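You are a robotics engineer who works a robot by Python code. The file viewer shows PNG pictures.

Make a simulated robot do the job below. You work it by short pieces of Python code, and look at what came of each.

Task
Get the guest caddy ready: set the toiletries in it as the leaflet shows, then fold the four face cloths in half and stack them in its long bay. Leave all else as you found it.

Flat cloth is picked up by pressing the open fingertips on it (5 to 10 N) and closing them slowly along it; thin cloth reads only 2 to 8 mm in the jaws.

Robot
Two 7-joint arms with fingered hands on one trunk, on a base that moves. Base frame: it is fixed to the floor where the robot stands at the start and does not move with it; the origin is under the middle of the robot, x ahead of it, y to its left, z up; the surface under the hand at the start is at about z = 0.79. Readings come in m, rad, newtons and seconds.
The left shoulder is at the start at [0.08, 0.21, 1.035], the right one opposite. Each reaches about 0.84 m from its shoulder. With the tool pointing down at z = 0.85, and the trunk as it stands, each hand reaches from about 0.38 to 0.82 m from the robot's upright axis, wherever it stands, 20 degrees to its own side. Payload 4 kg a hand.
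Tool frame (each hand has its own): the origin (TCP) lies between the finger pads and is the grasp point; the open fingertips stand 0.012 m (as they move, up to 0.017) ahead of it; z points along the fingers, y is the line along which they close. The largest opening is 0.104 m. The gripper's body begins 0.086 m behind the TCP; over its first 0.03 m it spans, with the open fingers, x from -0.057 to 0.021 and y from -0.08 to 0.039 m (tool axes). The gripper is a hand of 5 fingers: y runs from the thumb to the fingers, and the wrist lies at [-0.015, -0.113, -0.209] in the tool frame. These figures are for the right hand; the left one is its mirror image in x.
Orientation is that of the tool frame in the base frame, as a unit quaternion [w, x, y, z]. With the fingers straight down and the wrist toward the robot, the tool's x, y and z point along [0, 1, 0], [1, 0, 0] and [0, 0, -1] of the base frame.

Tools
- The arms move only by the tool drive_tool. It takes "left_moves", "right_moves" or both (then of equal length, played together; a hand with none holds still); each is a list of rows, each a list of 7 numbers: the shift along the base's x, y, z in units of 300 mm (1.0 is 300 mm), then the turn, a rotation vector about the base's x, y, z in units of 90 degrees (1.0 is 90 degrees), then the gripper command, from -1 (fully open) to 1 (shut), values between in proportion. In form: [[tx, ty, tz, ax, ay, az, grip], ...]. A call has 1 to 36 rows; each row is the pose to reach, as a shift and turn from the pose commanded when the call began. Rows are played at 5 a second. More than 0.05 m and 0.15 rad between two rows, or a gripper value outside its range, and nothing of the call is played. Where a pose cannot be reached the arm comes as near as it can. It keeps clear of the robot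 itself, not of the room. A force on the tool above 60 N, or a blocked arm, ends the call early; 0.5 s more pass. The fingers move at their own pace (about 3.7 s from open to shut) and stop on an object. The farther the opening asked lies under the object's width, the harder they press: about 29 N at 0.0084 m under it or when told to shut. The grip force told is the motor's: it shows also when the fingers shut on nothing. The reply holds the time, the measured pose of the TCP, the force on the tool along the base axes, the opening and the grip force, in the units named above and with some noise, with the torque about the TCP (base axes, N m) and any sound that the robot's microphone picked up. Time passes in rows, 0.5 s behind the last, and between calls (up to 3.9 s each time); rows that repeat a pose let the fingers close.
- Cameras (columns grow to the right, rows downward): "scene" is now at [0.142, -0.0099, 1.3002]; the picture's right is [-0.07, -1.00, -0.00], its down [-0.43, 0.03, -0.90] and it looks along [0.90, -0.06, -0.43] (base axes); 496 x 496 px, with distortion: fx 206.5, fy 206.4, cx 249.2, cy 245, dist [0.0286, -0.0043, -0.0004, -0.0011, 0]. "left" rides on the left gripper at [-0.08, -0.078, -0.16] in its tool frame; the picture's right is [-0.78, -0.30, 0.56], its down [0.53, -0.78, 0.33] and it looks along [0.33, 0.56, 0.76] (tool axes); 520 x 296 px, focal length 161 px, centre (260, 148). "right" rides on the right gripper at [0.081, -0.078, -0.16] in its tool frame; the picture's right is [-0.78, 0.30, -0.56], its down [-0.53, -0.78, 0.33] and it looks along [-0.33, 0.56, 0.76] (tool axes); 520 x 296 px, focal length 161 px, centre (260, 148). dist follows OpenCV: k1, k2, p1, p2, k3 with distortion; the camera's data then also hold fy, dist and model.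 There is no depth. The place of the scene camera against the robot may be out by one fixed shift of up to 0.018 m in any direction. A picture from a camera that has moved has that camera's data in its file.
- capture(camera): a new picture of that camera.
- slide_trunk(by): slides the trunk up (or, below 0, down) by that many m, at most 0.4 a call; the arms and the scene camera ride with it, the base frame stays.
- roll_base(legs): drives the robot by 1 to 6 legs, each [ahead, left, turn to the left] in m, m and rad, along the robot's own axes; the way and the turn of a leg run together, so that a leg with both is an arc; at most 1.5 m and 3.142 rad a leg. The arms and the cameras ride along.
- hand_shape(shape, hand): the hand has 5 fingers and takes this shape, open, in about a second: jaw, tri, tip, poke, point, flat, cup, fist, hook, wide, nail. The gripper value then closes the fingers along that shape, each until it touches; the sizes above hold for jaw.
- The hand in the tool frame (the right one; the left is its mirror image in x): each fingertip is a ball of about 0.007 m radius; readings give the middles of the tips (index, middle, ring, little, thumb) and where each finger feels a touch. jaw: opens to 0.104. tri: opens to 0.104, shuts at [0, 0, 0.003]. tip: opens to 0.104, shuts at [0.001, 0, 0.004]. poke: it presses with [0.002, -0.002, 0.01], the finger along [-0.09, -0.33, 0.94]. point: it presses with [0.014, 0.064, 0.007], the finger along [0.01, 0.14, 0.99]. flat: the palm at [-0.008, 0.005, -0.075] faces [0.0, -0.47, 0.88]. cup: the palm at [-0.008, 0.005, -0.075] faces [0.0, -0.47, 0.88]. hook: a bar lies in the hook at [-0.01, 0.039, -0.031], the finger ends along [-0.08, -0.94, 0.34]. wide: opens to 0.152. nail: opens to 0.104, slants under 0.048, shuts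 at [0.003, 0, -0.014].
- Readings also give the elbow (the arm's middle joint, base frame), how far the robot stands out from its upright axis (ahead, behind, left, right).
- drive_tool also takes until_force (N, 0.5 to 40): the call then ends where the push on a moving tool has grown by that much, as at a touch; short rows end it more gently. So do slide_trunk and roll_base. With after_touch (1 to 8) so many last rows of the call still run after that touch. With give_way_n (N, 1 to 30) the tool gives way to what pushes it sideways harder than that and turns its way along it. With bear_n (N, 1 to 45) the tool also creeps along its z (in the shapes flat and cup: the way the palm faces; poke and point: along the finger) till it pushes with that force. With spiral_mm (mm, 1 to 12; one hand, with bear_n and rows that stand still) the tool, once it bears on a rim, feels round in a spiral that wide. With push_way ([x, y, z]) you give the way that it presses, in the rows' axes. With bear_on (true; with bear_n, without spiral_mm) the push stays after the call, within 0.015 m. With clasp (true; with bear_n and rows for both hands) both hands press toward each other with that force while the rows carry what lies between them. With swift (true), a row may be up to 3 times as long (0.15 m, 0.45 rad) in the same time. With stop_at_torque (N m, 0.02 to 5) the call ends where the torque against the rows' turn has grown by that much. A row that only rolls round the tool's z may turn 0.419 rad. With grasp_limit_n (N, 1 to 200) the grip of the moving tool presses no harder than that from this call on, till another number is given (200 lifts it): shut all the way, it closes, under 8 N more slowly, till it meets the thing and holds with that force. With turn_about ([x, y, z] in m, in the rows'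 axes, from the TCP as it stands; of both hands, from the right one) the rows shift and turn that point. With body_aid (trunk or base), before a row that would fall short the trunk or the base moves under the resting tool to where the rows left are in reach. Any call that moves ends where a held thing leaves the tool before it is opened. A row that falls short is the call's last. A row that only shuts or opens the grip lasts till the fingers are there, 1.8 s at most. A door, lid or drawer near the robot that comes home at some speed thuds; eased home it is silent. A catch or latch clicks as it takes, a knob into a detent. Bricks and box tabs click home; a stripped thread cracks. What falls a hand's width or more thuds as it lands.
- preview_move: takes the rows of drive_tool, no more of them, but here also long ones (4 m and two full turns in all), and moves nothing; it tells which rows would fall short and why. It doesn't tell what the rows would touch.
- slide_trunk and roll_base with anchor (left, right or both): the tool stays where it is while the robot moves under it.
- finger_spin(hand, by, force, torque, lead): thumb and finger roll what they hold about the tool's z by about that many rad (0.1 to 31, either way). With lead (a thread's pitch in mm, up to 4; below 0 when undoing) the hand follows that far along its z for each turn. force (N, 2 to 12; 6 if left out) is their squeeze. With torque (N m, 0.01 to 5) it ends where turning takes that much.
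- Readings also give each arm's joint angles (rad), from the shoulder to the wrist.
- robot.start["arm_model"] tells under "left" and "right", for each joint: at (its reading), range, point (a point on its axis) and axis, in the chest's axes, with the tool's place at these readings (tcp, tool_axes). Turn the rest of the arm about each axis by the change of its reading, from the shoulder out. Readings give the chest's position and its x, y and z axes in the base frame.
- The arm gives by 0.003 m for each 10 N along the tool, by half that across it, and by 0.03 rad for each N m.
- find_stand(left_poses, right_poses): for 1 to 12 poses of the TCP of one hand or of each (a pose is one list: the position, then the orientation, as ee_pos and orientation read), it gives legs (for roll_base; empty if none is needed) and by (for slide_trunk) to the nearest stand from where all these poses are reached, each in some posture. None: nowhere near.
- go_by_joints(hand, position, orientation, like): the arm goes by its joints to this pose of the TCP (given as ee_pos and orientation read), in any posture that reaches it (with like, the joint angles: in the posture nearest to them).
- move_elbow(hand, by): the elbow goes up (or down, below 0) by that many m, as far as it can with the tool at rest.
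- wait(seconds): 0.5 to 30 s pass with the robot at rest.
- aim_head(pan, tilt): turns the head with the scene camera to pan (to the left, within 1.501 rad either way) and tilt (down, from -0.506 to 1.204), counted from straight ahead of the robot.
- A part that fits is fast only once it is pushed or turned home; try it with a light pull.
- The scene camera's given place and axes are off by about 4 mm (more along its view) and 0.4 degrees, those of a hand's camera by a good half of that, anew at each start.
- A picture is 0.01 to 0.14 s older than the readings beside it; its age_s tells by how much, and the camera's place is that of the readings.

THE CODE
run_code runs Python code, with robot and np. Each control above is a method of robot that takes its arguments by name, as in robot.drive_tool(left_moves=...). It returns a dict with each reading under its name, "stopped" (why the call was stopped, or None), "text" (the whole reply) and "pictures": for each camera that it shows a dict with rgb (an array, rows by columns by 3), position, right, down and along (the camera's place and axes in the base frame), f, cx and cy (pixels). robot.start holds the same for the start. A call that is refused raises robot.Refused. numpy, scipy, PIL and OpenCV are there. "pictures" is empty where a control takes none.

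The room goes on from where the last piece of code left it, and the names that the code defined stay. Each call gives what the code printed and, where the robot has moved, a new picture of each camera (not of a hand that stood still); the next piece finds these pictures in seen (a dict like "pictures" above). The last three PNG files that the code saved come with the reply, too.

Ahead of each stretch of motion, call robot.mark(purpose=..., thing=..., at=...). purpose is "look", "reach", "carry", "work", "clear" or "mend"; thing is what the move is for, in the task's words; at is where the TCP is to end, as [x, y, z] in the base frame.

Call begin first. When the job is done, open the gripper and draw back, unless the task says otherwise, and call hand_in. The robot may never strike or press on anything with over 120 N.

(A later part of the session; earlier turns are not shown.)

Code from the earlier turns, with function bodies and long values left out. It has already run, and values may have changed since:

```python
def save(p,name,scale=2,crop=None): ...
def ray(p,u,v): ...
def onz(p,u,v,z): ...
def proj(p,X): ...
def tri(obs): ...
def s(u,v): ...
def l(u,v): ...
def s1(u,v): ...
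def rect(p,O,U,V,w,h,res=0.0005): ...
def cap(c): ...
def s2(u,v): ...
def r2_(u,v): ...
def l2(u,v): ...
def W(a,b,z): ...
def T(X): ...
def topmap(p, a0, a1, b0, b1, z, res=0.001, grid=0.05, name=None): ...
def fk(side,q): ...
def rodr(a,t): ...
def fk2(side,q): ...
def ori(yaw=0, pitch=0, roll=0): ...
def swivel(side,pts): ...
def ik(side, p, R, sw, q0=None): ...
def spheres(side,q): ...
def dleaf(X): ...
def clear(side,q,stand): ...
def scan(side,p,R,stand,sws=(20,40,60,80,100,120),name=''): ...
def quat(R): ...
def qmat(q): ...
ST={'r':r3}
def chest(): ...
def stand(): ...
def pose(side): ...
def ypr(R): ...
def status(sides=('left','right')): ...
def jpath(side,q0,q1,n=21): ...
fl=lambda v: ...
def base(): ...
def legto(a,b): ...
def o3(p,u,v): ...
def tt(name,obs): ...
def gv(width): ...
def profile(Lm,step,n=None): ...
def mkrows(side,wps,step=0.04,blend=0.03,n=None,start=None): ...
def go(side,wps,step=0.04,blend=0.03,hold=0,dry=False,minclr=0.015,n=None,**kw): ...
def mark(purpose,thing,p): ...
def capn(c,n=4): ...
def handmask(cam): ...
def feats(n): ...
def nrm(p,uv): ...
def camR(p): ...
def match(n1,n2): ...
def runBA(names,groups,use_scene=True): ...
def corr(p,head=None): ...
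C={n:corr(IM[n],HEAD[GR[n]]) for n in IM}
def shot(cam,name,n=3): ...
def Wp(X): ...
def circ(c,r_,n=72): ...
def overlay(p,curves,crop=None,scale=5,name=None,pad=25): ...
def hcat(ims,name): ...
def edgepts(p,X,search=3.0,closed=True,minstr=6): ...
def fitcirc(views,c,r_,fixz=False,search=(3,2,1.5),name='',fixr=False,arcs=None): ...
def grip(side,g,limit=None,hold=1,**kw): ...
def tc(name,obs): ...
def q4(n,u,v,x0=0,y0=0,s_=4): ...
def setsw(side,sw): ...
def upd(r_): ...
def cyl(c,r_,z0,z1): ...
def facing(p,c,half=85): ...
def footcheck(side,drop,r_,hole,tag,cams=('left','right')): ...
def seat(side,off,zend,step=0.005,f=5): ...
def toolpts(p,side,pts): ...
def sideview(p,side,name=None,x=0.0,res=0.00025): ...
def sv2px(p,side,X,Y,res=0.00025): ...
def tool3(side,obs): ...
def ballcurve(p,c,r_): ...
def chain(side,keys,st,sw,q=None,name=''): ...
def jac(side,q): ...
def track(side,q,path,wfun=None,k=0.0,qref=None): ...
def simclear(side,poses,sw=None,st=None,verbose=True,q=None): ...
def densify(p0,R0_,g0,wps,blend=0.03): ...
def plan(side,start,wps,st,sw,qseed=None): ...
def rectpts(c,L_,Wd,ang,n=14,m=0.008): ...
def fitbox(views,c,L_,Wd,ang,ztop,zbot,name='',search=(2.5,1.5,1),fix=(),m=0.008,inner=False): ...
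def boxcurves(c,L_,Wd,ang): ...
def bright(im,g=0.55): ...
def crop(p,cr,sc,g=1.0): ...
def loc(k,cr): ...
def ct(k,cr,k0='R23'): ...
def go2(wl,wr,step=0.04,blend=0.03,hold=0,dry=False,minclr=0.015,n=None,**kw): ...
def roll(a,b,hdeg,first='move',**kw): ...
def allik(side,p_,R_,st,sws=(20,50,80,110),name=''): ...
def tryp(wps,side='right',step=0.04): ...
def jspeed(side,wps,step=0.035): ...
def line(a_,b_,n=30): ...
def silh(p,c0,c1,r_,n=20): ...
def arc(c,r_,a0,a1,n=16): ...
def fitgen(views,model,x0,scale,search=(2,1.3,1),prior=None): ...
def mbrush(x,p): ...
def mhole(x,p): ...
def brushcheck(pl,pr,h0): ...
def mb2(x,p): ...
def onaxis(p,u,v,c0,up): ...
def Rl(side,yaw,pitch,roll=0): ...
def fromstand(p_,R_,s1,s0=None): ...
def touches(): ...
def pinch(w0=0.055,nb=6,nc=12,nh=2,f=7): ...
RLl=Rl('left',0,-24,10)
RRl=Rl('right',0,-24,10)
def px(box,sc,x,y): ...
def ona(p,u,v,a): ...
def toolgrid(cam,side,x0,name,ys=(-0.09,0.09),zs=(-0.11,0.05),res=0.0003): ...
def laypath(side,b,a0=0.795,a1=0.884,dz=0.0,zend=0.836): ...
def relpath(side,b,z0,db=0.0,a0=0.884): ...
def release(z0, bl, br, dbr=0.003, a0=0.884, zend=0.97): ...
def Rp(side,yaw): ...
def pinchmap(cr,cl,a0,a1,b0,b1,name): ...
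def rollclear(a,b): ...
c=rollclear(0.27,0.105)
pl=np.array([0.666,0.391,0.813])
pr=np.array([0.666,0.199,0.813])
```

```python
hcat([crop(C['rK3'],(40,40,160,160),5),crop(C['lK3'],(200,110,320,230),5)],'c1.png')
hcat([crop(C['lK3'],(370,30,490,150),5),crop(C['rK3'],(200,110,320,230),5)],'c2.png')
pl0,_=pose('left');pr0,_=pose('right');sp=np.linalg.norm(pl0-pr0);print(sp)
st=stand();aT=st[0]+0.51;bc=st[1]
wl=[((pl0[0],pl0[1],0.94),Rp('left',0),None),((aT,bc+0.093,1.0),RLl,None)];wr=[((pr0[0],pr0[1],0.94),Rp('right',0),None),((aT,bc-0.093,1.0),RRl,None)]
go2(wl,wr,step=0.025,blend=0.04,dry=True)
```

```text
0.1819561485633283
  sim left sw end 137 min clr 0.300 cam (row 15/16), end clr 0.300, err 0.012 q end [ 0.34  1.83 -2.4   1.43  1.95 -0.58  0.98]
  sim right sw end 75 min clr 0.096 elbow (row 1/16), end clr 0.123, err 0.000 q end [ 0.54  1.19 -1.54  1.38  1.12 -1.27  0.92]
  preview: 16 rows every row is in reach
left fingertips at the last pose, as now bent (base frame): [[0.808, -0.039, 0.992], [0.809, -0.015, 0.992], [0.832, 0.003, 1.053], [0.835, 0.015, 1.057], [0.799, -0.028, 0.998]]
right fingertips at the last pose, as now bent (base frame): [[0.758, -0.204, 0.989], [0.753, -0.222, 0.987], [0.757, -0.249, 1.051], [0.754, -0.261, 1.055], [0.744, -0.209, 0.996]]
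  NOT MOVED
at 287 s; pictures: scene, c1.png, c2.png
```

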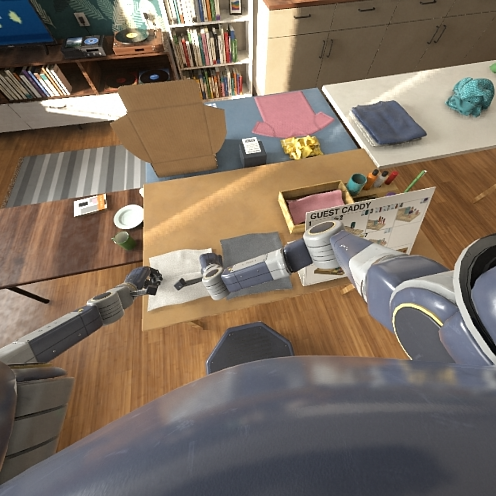

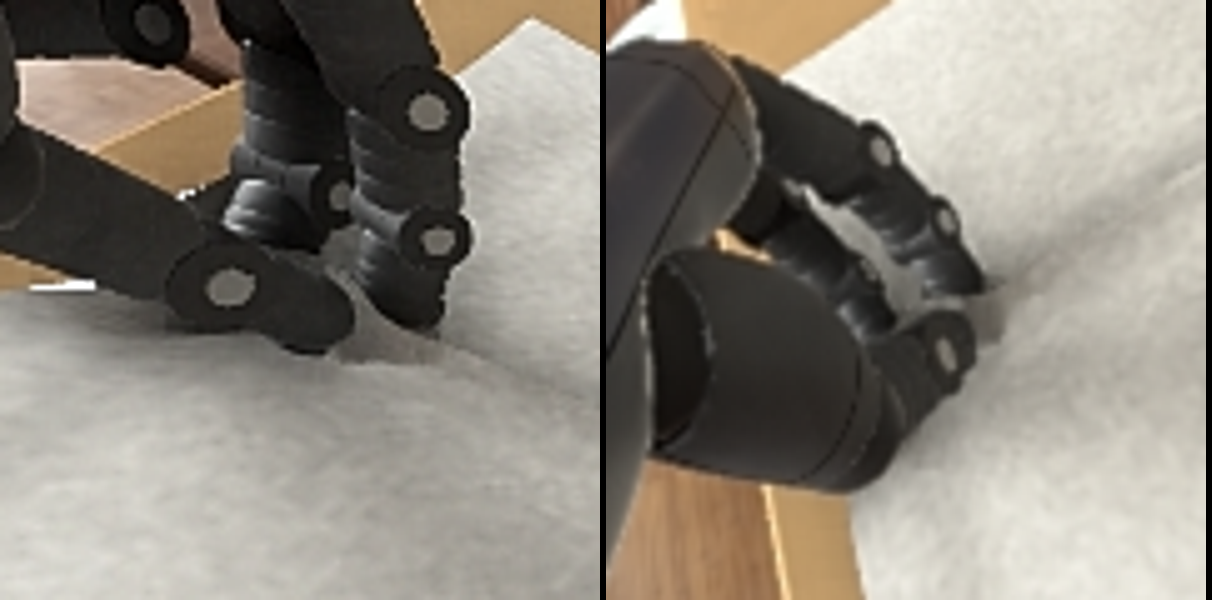

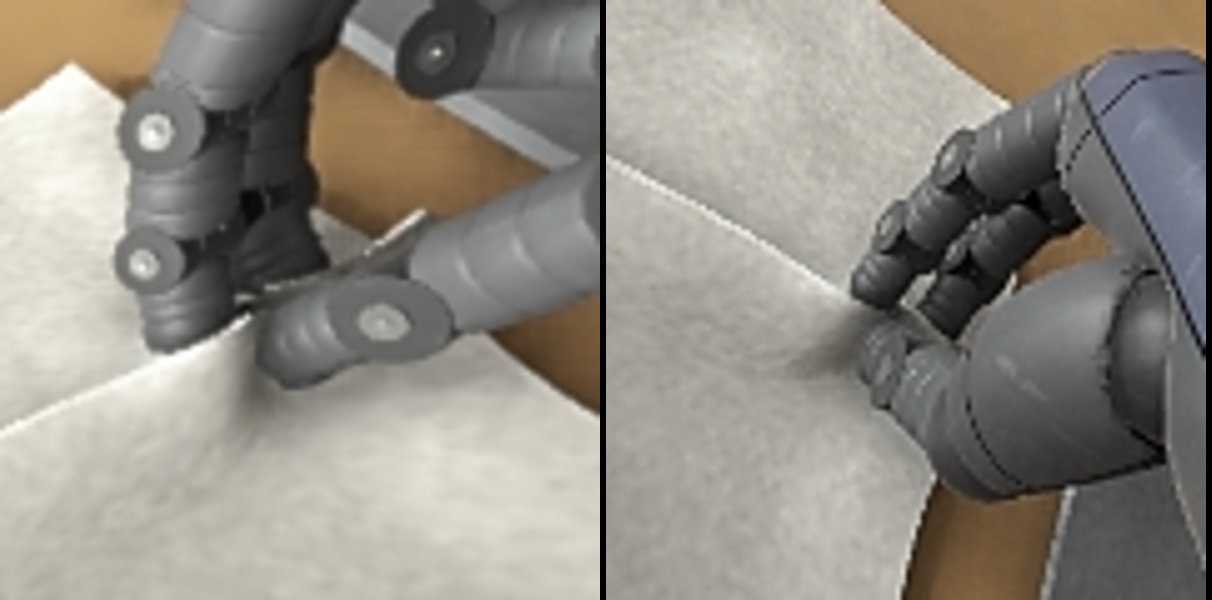

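```python
mark('carry','white face cloth',(aT,bc-0.093,1.0))
rr=go2([((pl0[0],pl0[1]+0.001,0.865),Rp('left',0),None)],[((pr0[0],pr0[1]-0.001,0.865),Rp('right',0),None)],step=0.015)
shot('right','rK4');shot('left','lK4')
crop(C['rK4'],(0,40,300,296),4).save('c1.png');crop(C['lK4'],(220,40,520,296),4).save('c2.png')
print(ST['r']['left_fingertips'],ST['r']['right_fingertips'])
```

```text
sim left sw end 111 min clr 0.443 cam (row 0/6), end clr 0.447, err 0.000 q end [ 1.41  1.23 -2.46  1.71 -0.09 -0.38  1.7 ]
  sim right sw end 66 min clr 0.096 elbow (row 2/6), end clr 0.097, err 0.000 q end [ 0.06  0.8  -1.83  1.4   0.08 -1.18  1.86]
t 289.9 stand [ 0.269  0.109  1.346 -1.355] stopped None
  left [0.6663 0.3872 0.8625] ypr [-0.   1.4 -9.8] w 0.0023 ff 29.1 F [-1.1 -3.3 -2.2] sw 110 clr 0.449 cam q [ 1.43  1.22 -2.46  1.71 -0.09 -0.38  1.67]
  right [0.6658 0.1993 0.8604] ypr [-0.3  0.9  9.6] w 0.0029 ff 28.9 F [-0.2  2.1 -0.9] sw 65 clr 0.095 elbow q [ 0.06  0.78 -1.83  1.4   0.08 -1.2   1.86]
[[-0.0084, 0.0116, 0.0047], [0.0102, 0.002, 0.0012], [0.0247, -0.0053, -0.0649], [0.0363, -0.0061, -0.0704], [-0.0039, -0.0011, 0.0015]] [[0.0132, 0.0059, 0.0028], [-0.011, 0.0098, 0.0033], [-0.025, -0.0039, -0.0649], [-0.0369, -0.0051, -0.0705], [0.0002, -0.0026, 0.0014]]
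at 290 s; pictures: scene, right, left, c1.png, c2.png
```

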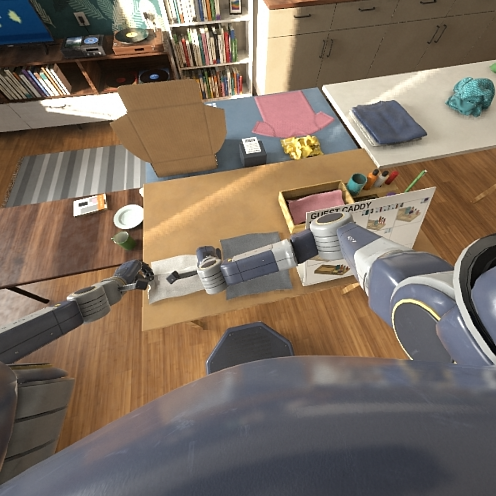

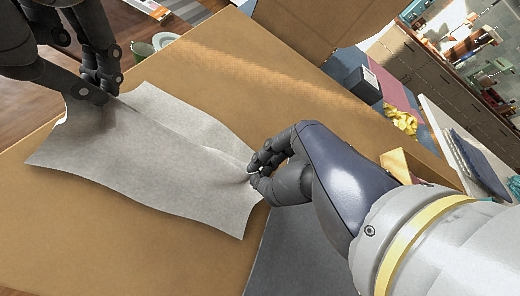

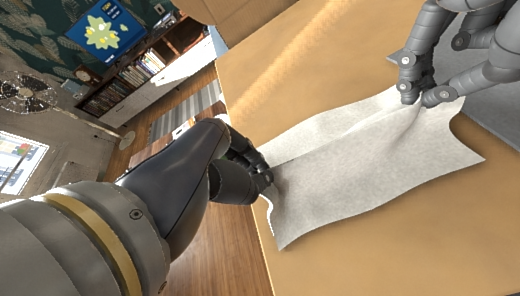

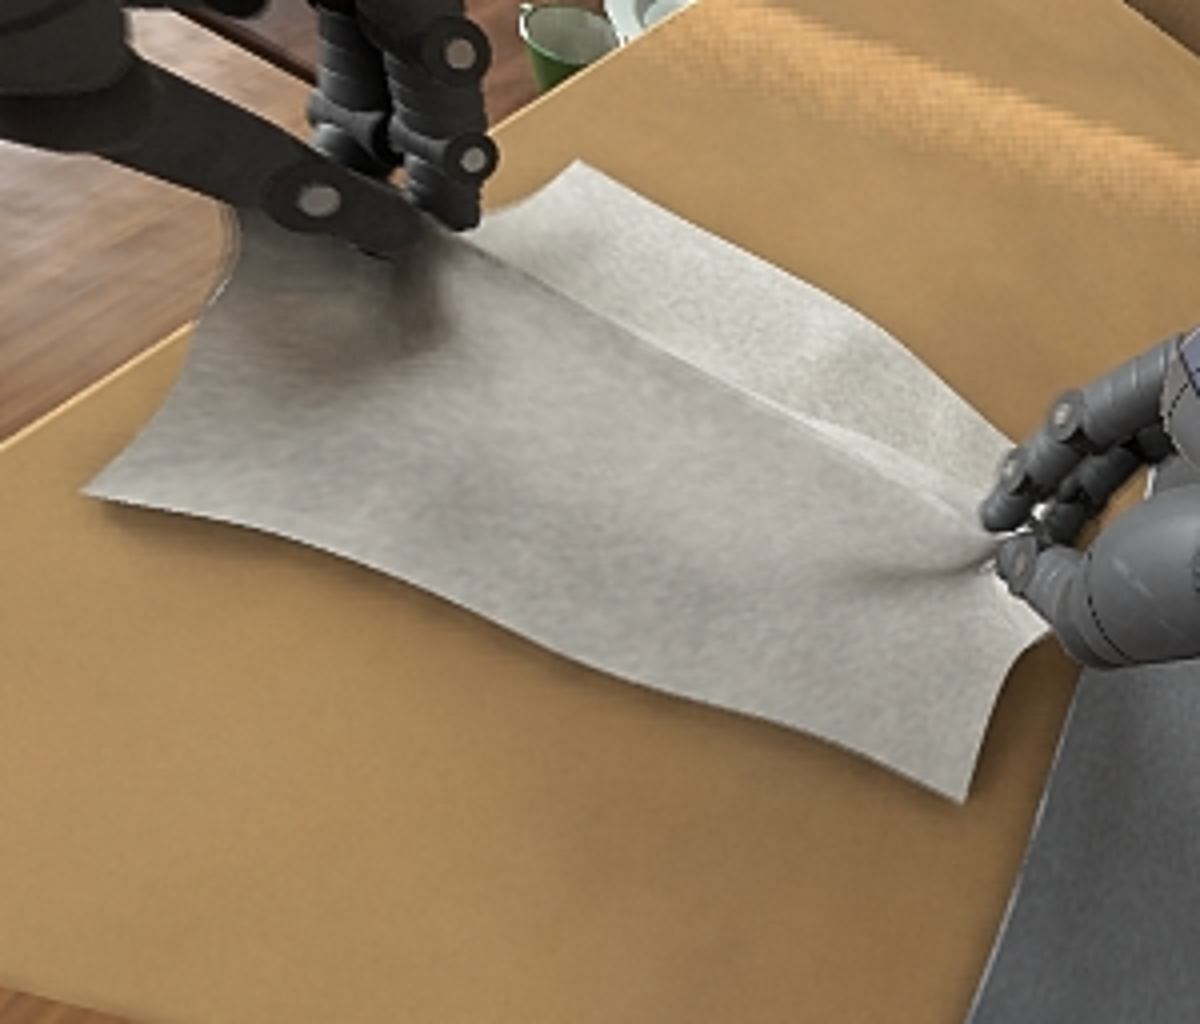

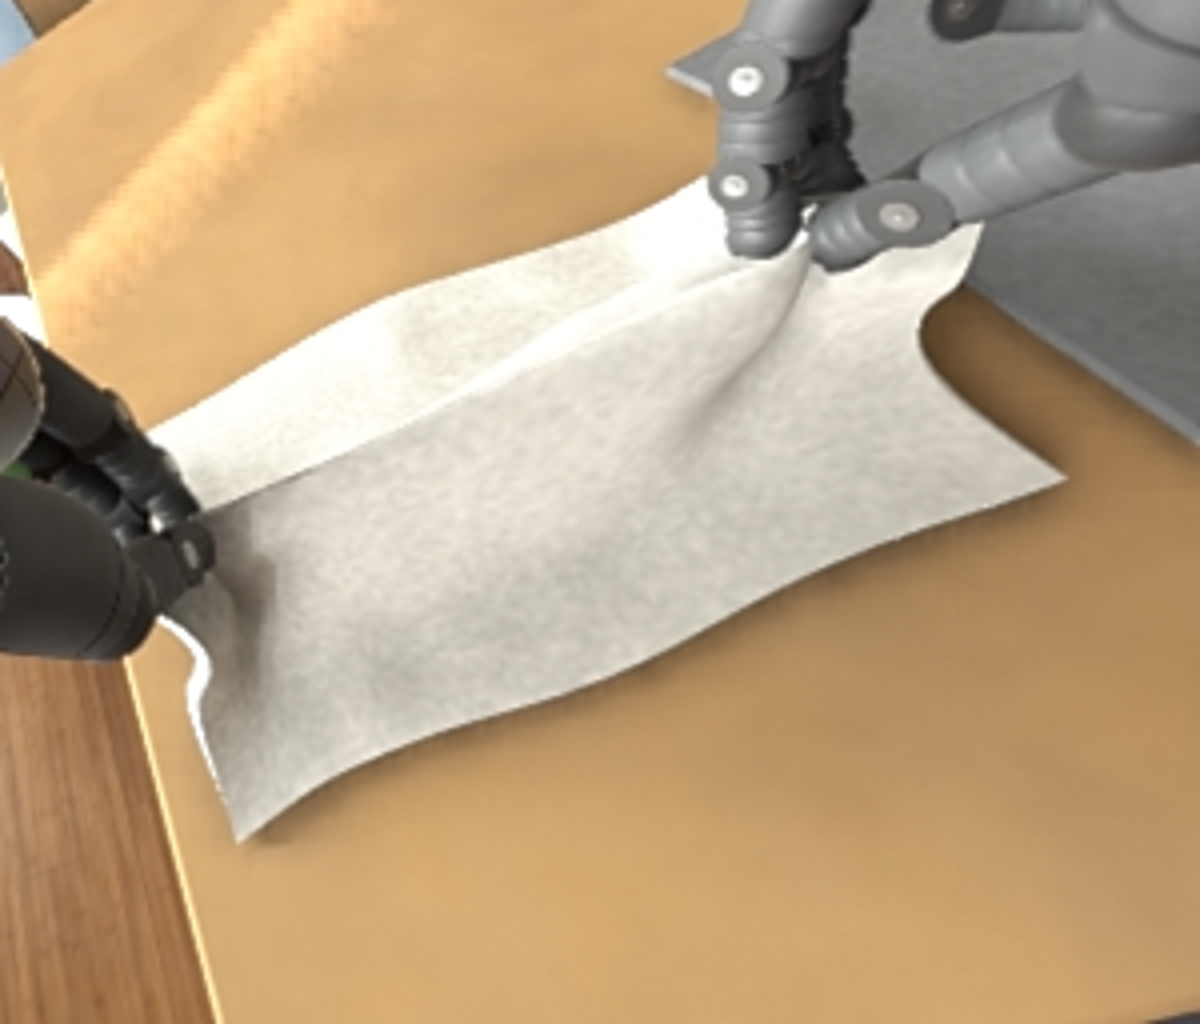

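```python
pl0,_=pose('left');pr0,_=pose('right')
wl=[((pl0[0],pl0[1]-0.001,0.945),Rp('left',0),None),((aT,bc+0.093,1.005),RLl,None)];wr=[((pr0[0],pr0[1]+0.001,0.945),Rp('right',0),None),((aT,bc-0.093,1.005),RRl,None)]
rr=go2(wl,wr,step=0.025,blend=0.04)
setsw('right',112)
shot('right','rH');shot('left','lH');shot('scene','sH')
hcat([crop(C['rH'],(30,60,290,230),3,1.2),crop(C['sH'],(170,180,290,280),5,1.2)],'c1.png')
crop(C['lH'],(230,70,490,240),4,1.4).save('c2.png')
rollclear(0.402,-0.315)
```

```text
sim left sw end 137 min clr 0.302 cam (row 13/14), end clr 0.302, err 0.006 q end [ 0.35  1.85 -2.39  1.44  1.95 -0.59  0.98]
  sim right sw end 74 min clr 0.096 elbow (row 0/14), end clr 0.125, err 0.000 q end [ 0.54  1.19 -1.52  1.39  1.12 -1.29  0.92]
t 293.8 stand [ 0.27   0.107  1.346 -1.348] stopped None
  left [0.7787 0.1998 1.0048] ypr [ -0.3 -24.2 -10. ] w 0.0031 ff 29.1 F [-0.5 -1.5 -1.1] sw 115 clr 0.303 cam q [ 0.51  1.66 -2.07  1.45  1.6  -0.84  1.06]
  right [0.7777 0.0153 1.0043] ypr [  0.3 -23.8  10.5] w 0.0026 ff 28.9 F [ 0.5  3.1 -3.5] sw 73 clr 0.125 neck q [ 0.55  1.18 -1.51  1.41  1.1  -1.3   0.93]
t 295.2 stand [ 0.27   0.108  1.346 -1.355] stopped None
  right [0.7779 0.0158 1.0043] ypr [  0.1 -23.8  10.4] w 0.0026 ff 29.0 F [ 0.5  1.6 -1.4] sw 115 clr 0.126 neck q [ 0.44  1.64 -2.06  1.41  1.61 -0.83  1.04]
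['126n', '105t', '78t', '68t', '78t', '91t', '104t', '117t', '130t', '144t', '157t']
at 296 s; pictures: scene, right, left, c1.png, c2.png
```

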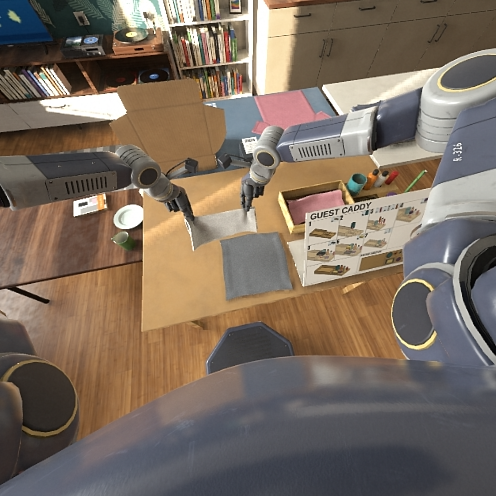

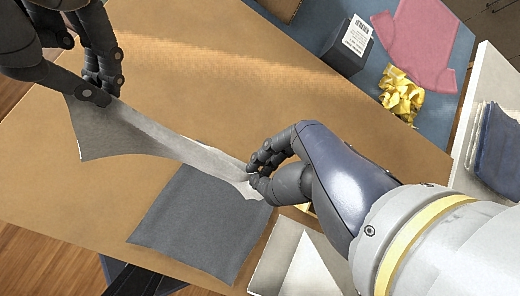

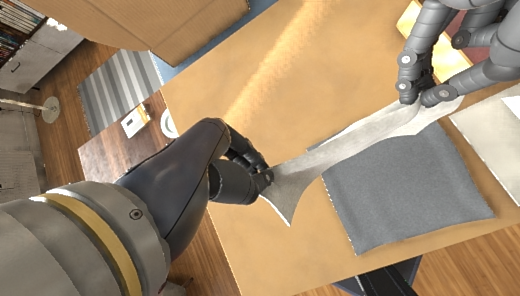

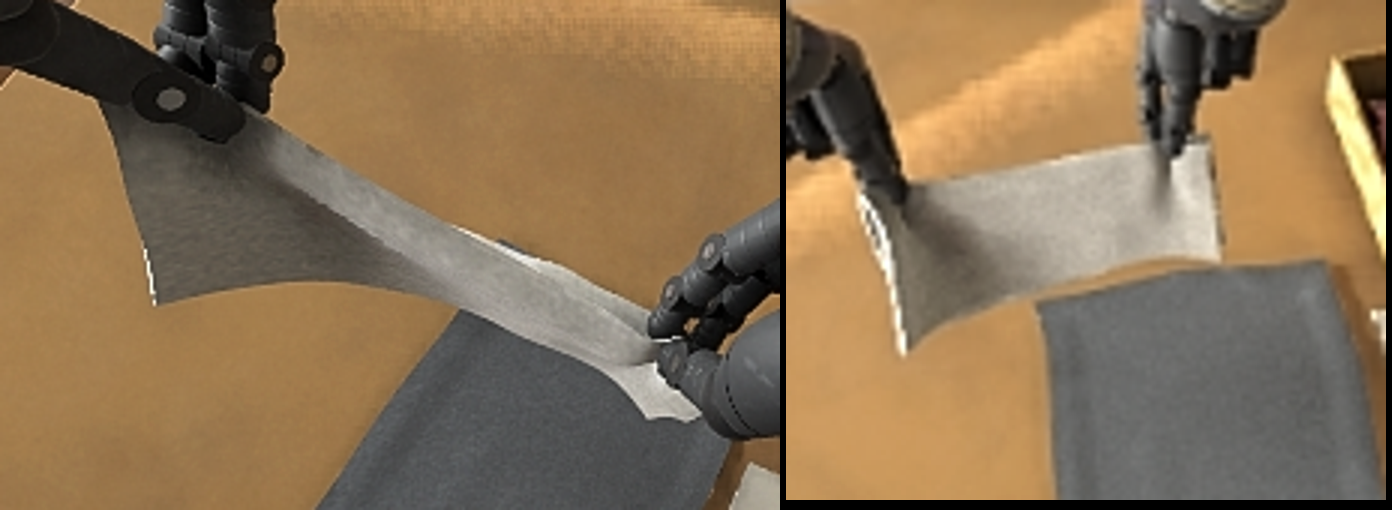

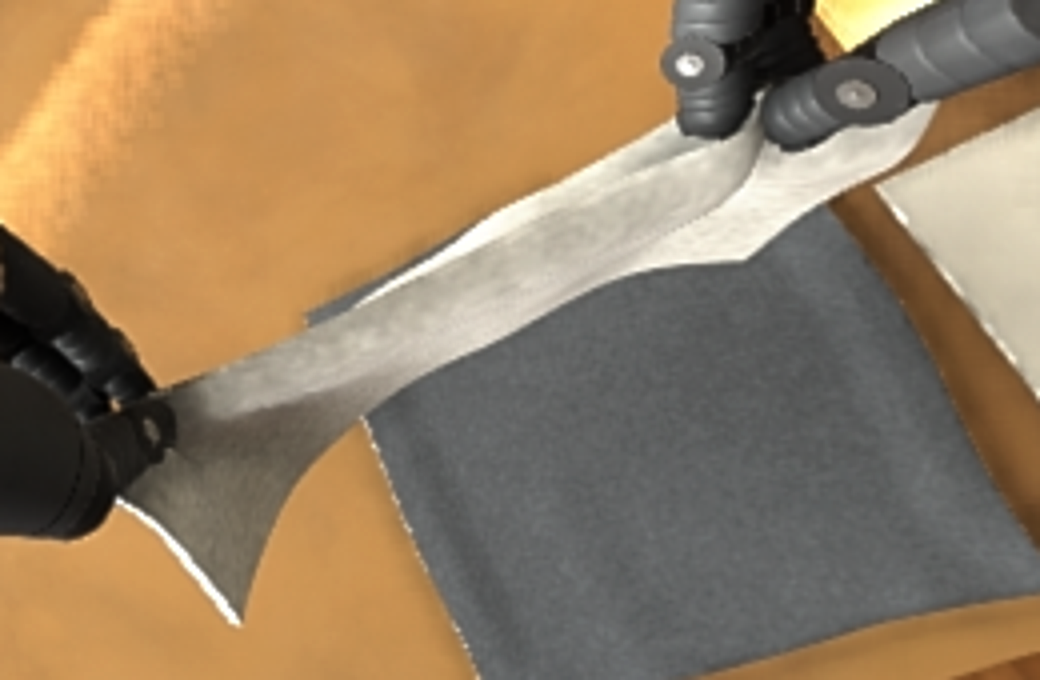

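```python
pL,_=pose('left');pR,_=pose('right');print(pL,pR)
tc('near-left',[(C['rH'],*px((30,60),3,156,305)),(C['lH'],*px((230,70),4,240,627)),(C['sH'],*px((170,180),5,119,357))])
tc('near-right',[(C['rH'],*px((30,60),3,648,417)),(C['lH'],*px((230,70),4,748,260)),(C['sH'],*px((170,180),5,434,260))])
tc('far bump',[(C['rH'],*px((30,60),3,548,262)),(C['lH'],*px((230,70),4,500,210))])
tc('far start',[(C['rH'],*px((30,60),3,455,226)),(C['lH'],*px((230,70),4,355,305))])
for z in (0.90,0.93):
    hcat([topmap(C['rH'],0.68,0.84,-0.06,0.27,z,res=0.0005,grid=0.02),topmap(C['lH'],0.68,0.84,-0.06,0.27,z,res=0.0005,grid=0.02)],'c%d.png'%(1 if z==0.9 else 2))
```

```text
[0.7788 0.2003 1.005 ] [0.7779 0.0158 1.0043]
near-left      [0.6977 0.2133 0.9354] [0.6 0.5 0.5]
near-right     [ 0.7377 -0.0102  0.9102] [1.  0.9 0.1]
far bump       [0.7883 0.0774 0.9891] [0.9 0.9]
far start      [0.7844 0.1214 0.9617] [0.2 0.2]
at 296 s; pictures: c1.png, c2.png
```

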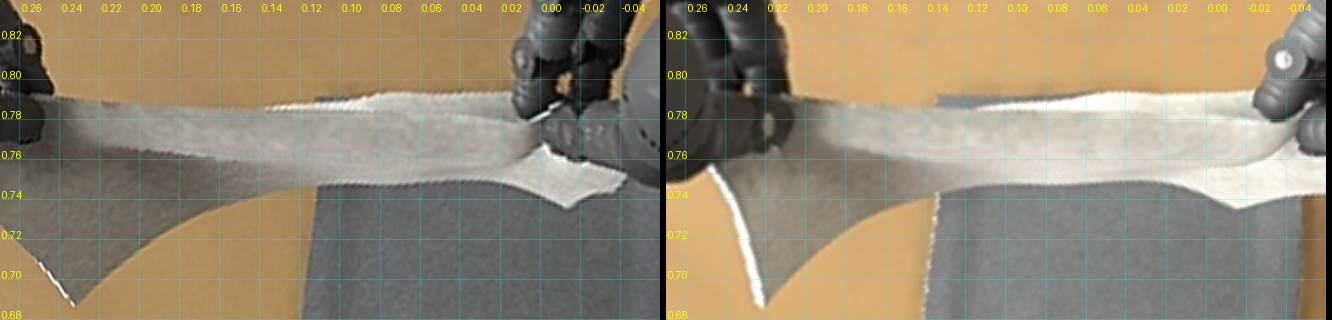

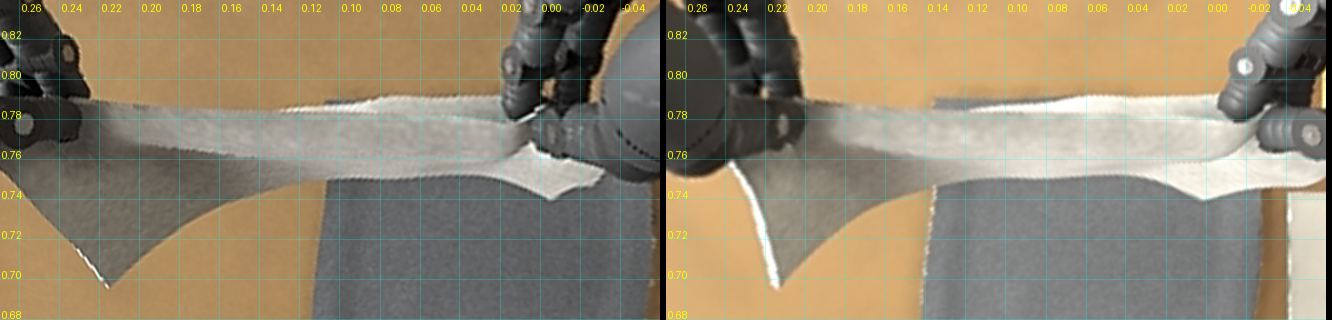

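```python
mark('carry','white face cloth',(0.91,-0.405,1.004))
rr=roll(0.40,-0.318,-1.0)
shot('right','rL');shot('left','lL')
hcat([topmap(C['rL'],0.74,0.98,-0.50,-0.14,0.845,res=0.0006),topmap(C['lL'],0.74,0.98,-0.50,-0.14,0.845,res=0.0006)],'c1.png')
hcat([topmap(C['rL'],0.74,0.98,-0.50,-0.14,0.817,res=0.0006),topmap(C['lL'],0.74,0.98,-0.50,-0.14,0.817,res=0.0006)],'c2.png')
```

```text
t 298.8 stand [ 0.401 -0.321  1.346 -1.607] stopped None
  left [ 0.9098 -0.2304  1.0049] ypr [ -0.5 -24.1 -10. ] w 0.0031 ff 29.0 F [-0.2 -2.7 -0.9] sw 115 clr 0.157 thumb q [ 0.51  1.66 -2.07  1.45  1.6  -0.83  1.06]
  right [ 0.9081 -0.4149  1.0039] ypr [  0.  -23.9  10.5] w 0.0026 ff 29.4 F [ 1.6  3.1 -1.9] sw 115 clr 0.155 thumb q [ 0.44  1.64 -2.06  1.41  1.61 -0.83  1.04]
at 299 s; pictures: scene, right, left, c1.png, c2.png
```

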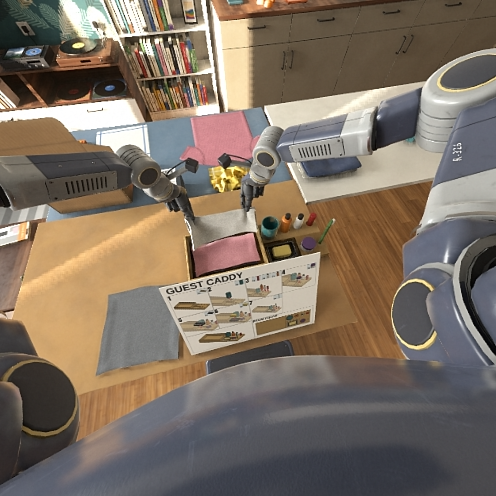

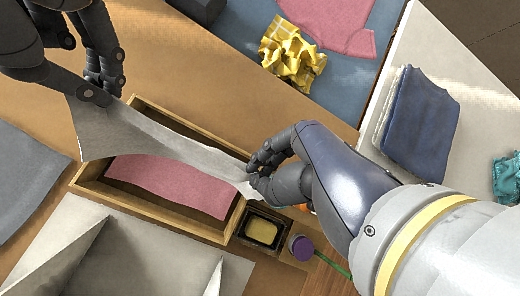

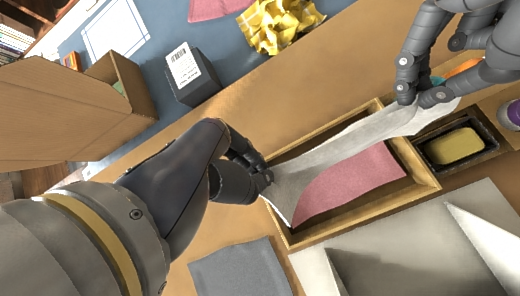

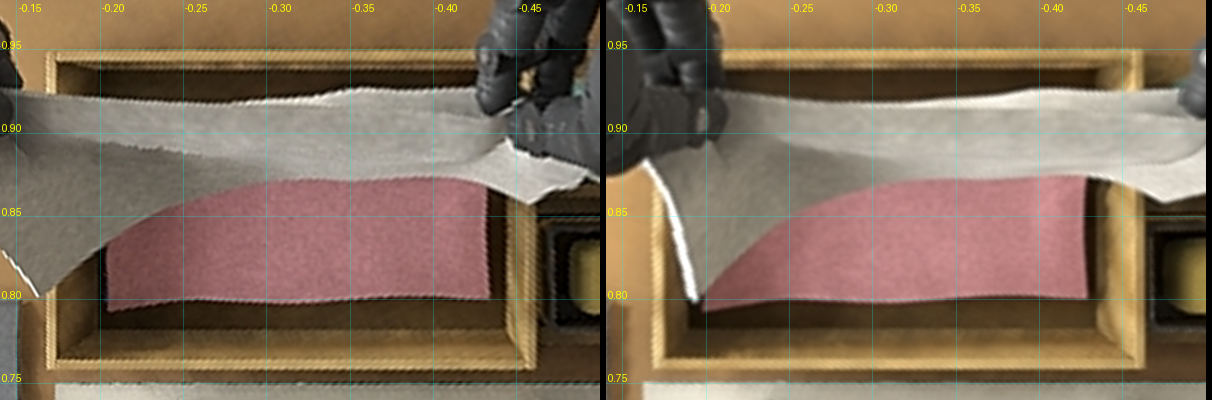

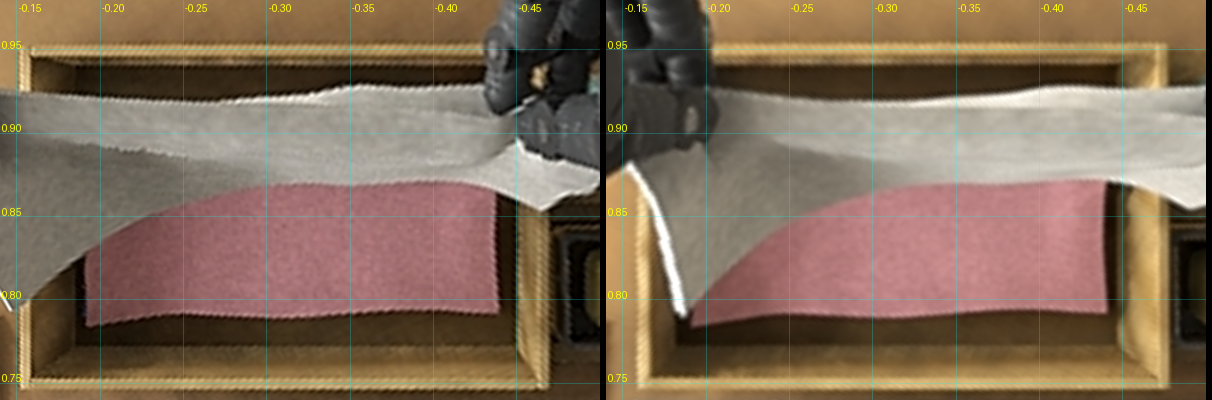

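```python
def laypath2(side,b,dz=0.0,a0=0.795,a1=0.887,zend=0.864):
    Rr=lambda pt:Rl(side,0,pt,10)
    return [((a0-0.004,b,0.978+dz),Rr(-24),None),((a0,b,0.935+dz),Rr(-24),None),((a0+0.035,b,0.903+dz),Rr(-22),None),((a0+0.068,b,max(0.878+dz,zend+0.01)),Rr(-18),None),((a1,b,zend),Rr(-15),None)]
mark('carry','white face cloth',(0.887,-0.4055,0.864))
rr=go2(laypath2('left',-0.2210),laypath2('right',-0.4055),step=0.016,blend=0.018)
shot('right','rM');shot('left','lM')
hcat([topmap(C['rM'],0.74,0.98,-0.50,-0.14,0.827,res=0.0006),topmap(C['lM'],0.74,0.98,-0.50,-0.14,0.827,res=0.0006)],'c1.png')
crop(C['rM'],(0,60,300,296),4).save('c2.png');crop(C['lM'],(220,60,520,296),4).save('c3.png')
```

```text
sim left sw end 117 min clr 0.054 thumb (row 8/20), end clr 0.077, err 0.000 q end [ 0.49  1.35 -2.32  1.39  0.91 -0.56  1.57]
  sim right sw end 118 min clr 0.054 thumb (row 8/20), end clr 0.077, err 0.000 q end [ 0.36  1.35 -2.31  1.33  0.97 -0.55  1.55]
t 303.7 stand [ 0.4   -0.32   1.346 -1.596] stopped None
  left [ 0.8861 -0.2206  0.8641] ypr [ -0.3 -15.7 -10.1] w 0.0031 ff 29.4 F [-1.1 -2.6  0.1] sw 108 clr 0.078 wrist q [ 0.56  1.28 -2.21  1.4   0.9  -0.64  1.44]
  right [ 0.8865 -0.4042  0.8641] ypr [  0.2 -15.   10.3] w 0.0026 ff 28.8 F [-0.1  1.5 -1.7] sw 108 clr 0.076 wrist q [ 0.43  1.28 -2.19  1.35  0.92 -0.64  1.46]
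at 304 s; pictures: scene, right, left, c1.png, c2.png, c3.png
```

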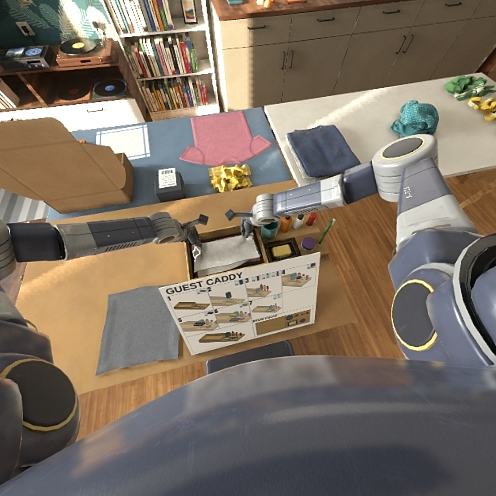

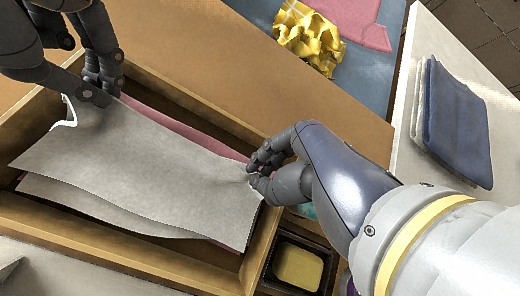

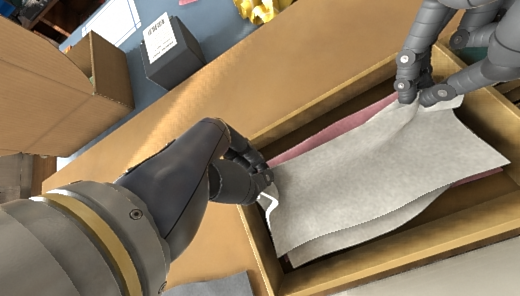

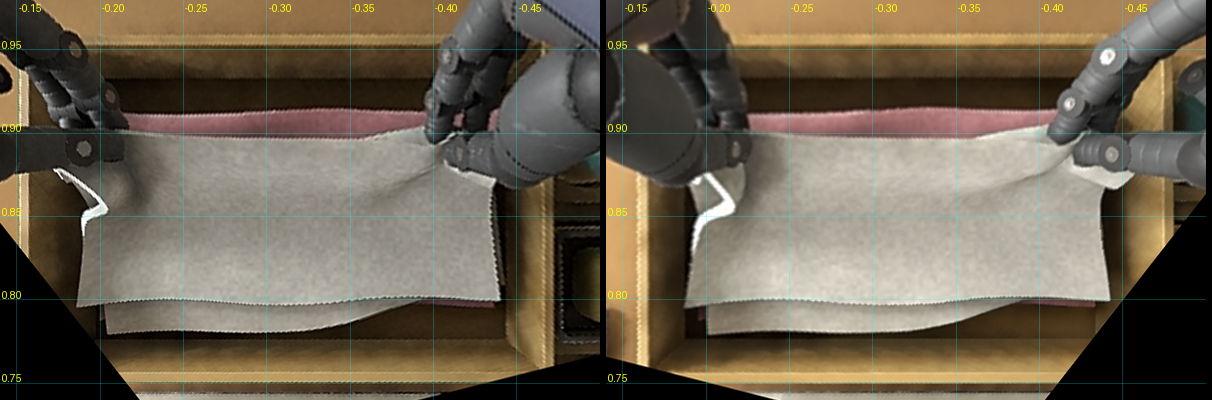

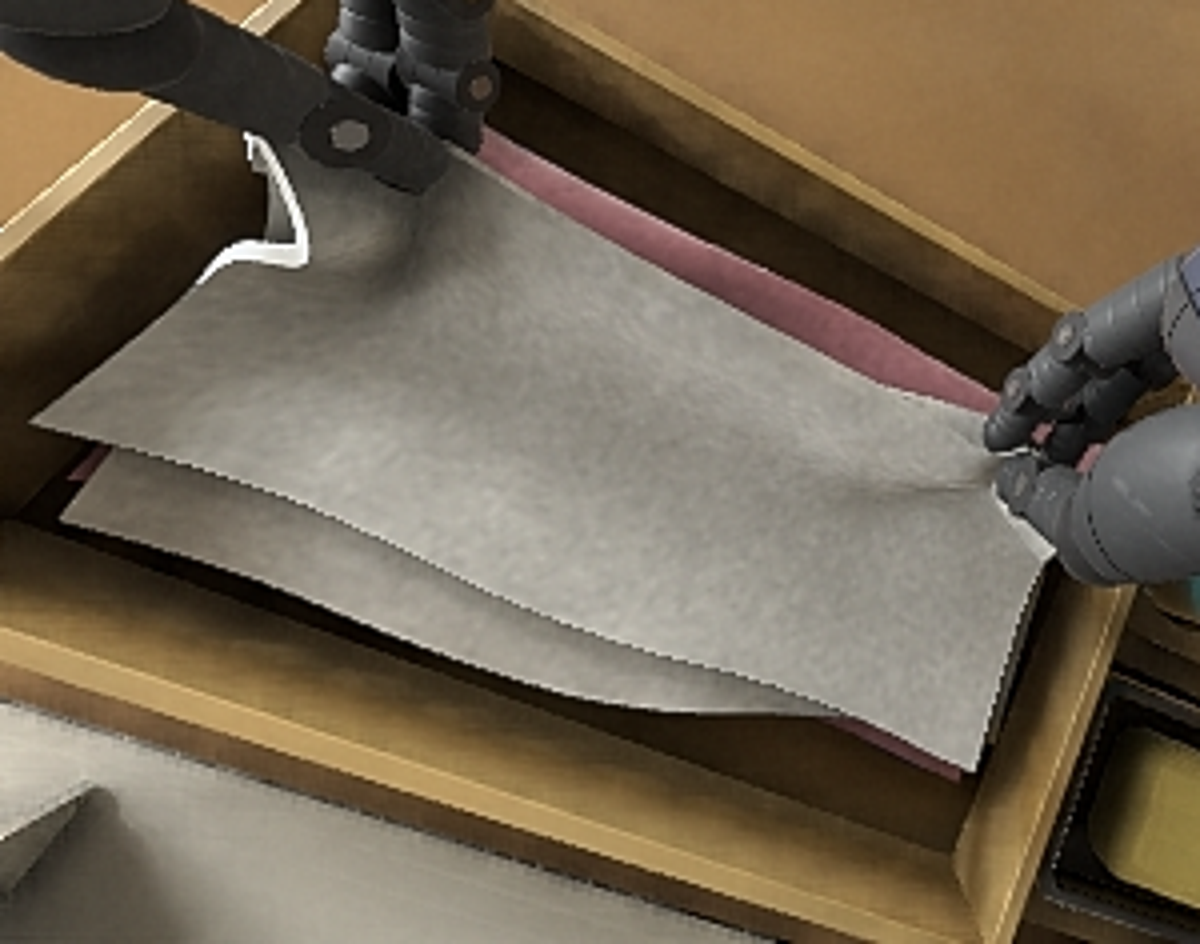

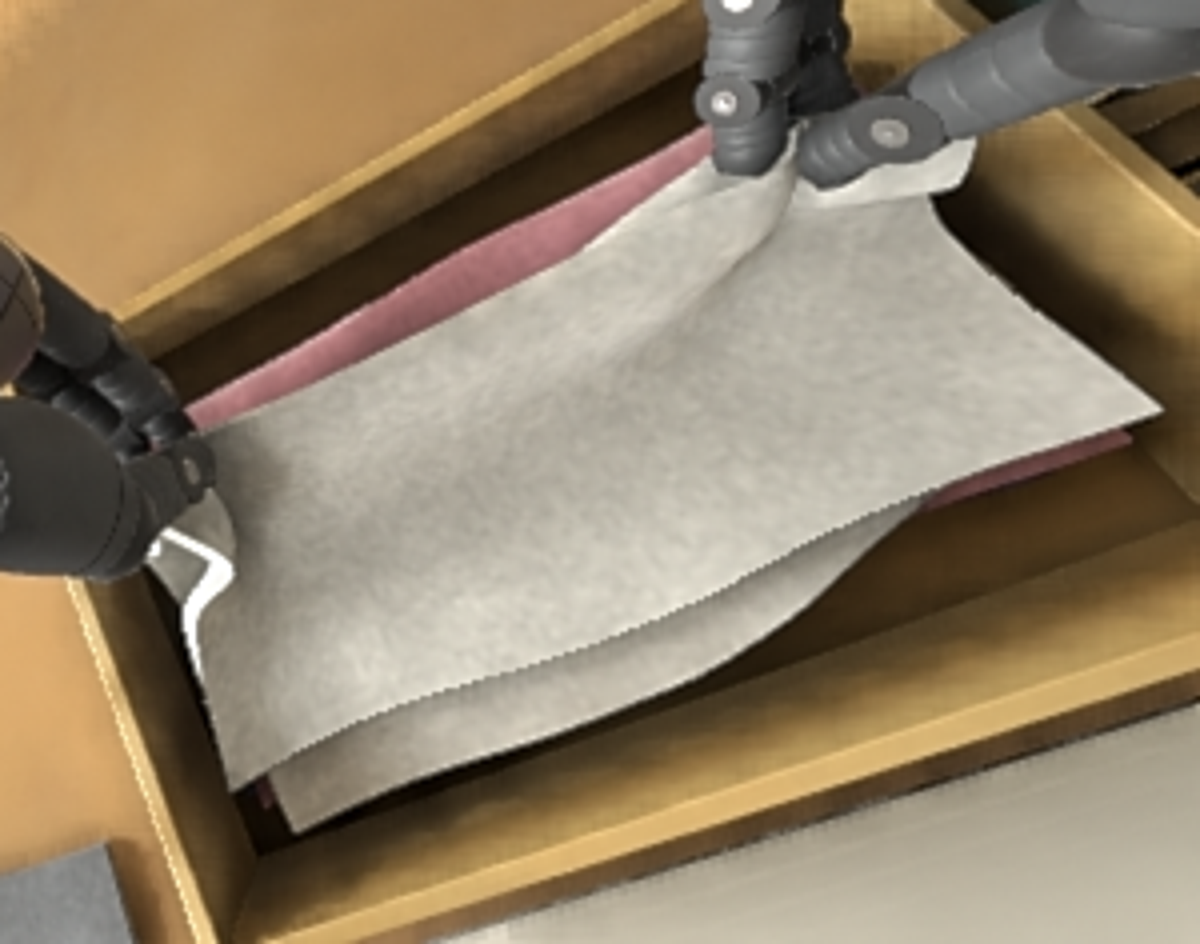

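```python
mark('clear','white face cloth',(0.946,-0.405,0.985))
rr=release(0.864,0,0,dbr=0.0,zend=0.985)
shot('right','rN3');shot('left','lN3');shot('scene','sN3')
hcat([topmap(C['rN3'],0.74,0.98,-0.50,-0.14,0.832,res=0.0006),topmap(C['lN3'],0.74,0.98,-0.50,-0.14,0.832,res=0.0006)],'c1.png')
crop(C['rN3'],(0,120,260,296),4).save('c2.png');crop(C['lN3'],(260,120,520,296),4).save('c3.png')
```

```text
sim left sw end 106 min clr 0.080 wrist (row 0/13), end clr 0.127, err 0.000 q end [ 0.63  1.47 -2.07  1.61  0.7  -0.75  1.59]
  sim right sw end 108 min clr 0.077 wrist (row 0/13), end clr 0.127, err 0.000 q end [ 0.5   1.48 -2.07  1.55  0.74 -0.74  1.61]
t 307.6 stand [ 0.4   -0.32   1.344 -1.589] stopped None
  left [ 0.9455 -0.2196  0.9843] ypr [  0.3   0.3 -10.1] w 0.0541 ff 0.0 F [-0.9 -0.3 -1.7] sw 106 clr 0.125 wrist q [ 0.65  1.47 -2.06  1.63  0.68 -0.76  1.61]
  right [ 0.9465 -0.4042  0.9852] ypr [-0.1 -0.1  9.8] w 0.0546 ff 0.0 F [-0.8 -1.6 -2.3] sw 109 clr 0.129 wrist q [ 0.49  1.5  -2.07  1.56  0.75 -0.75  1.62]
at 308 s; pictures: scene, right, left, c1.png, c2.png, c3.png
```

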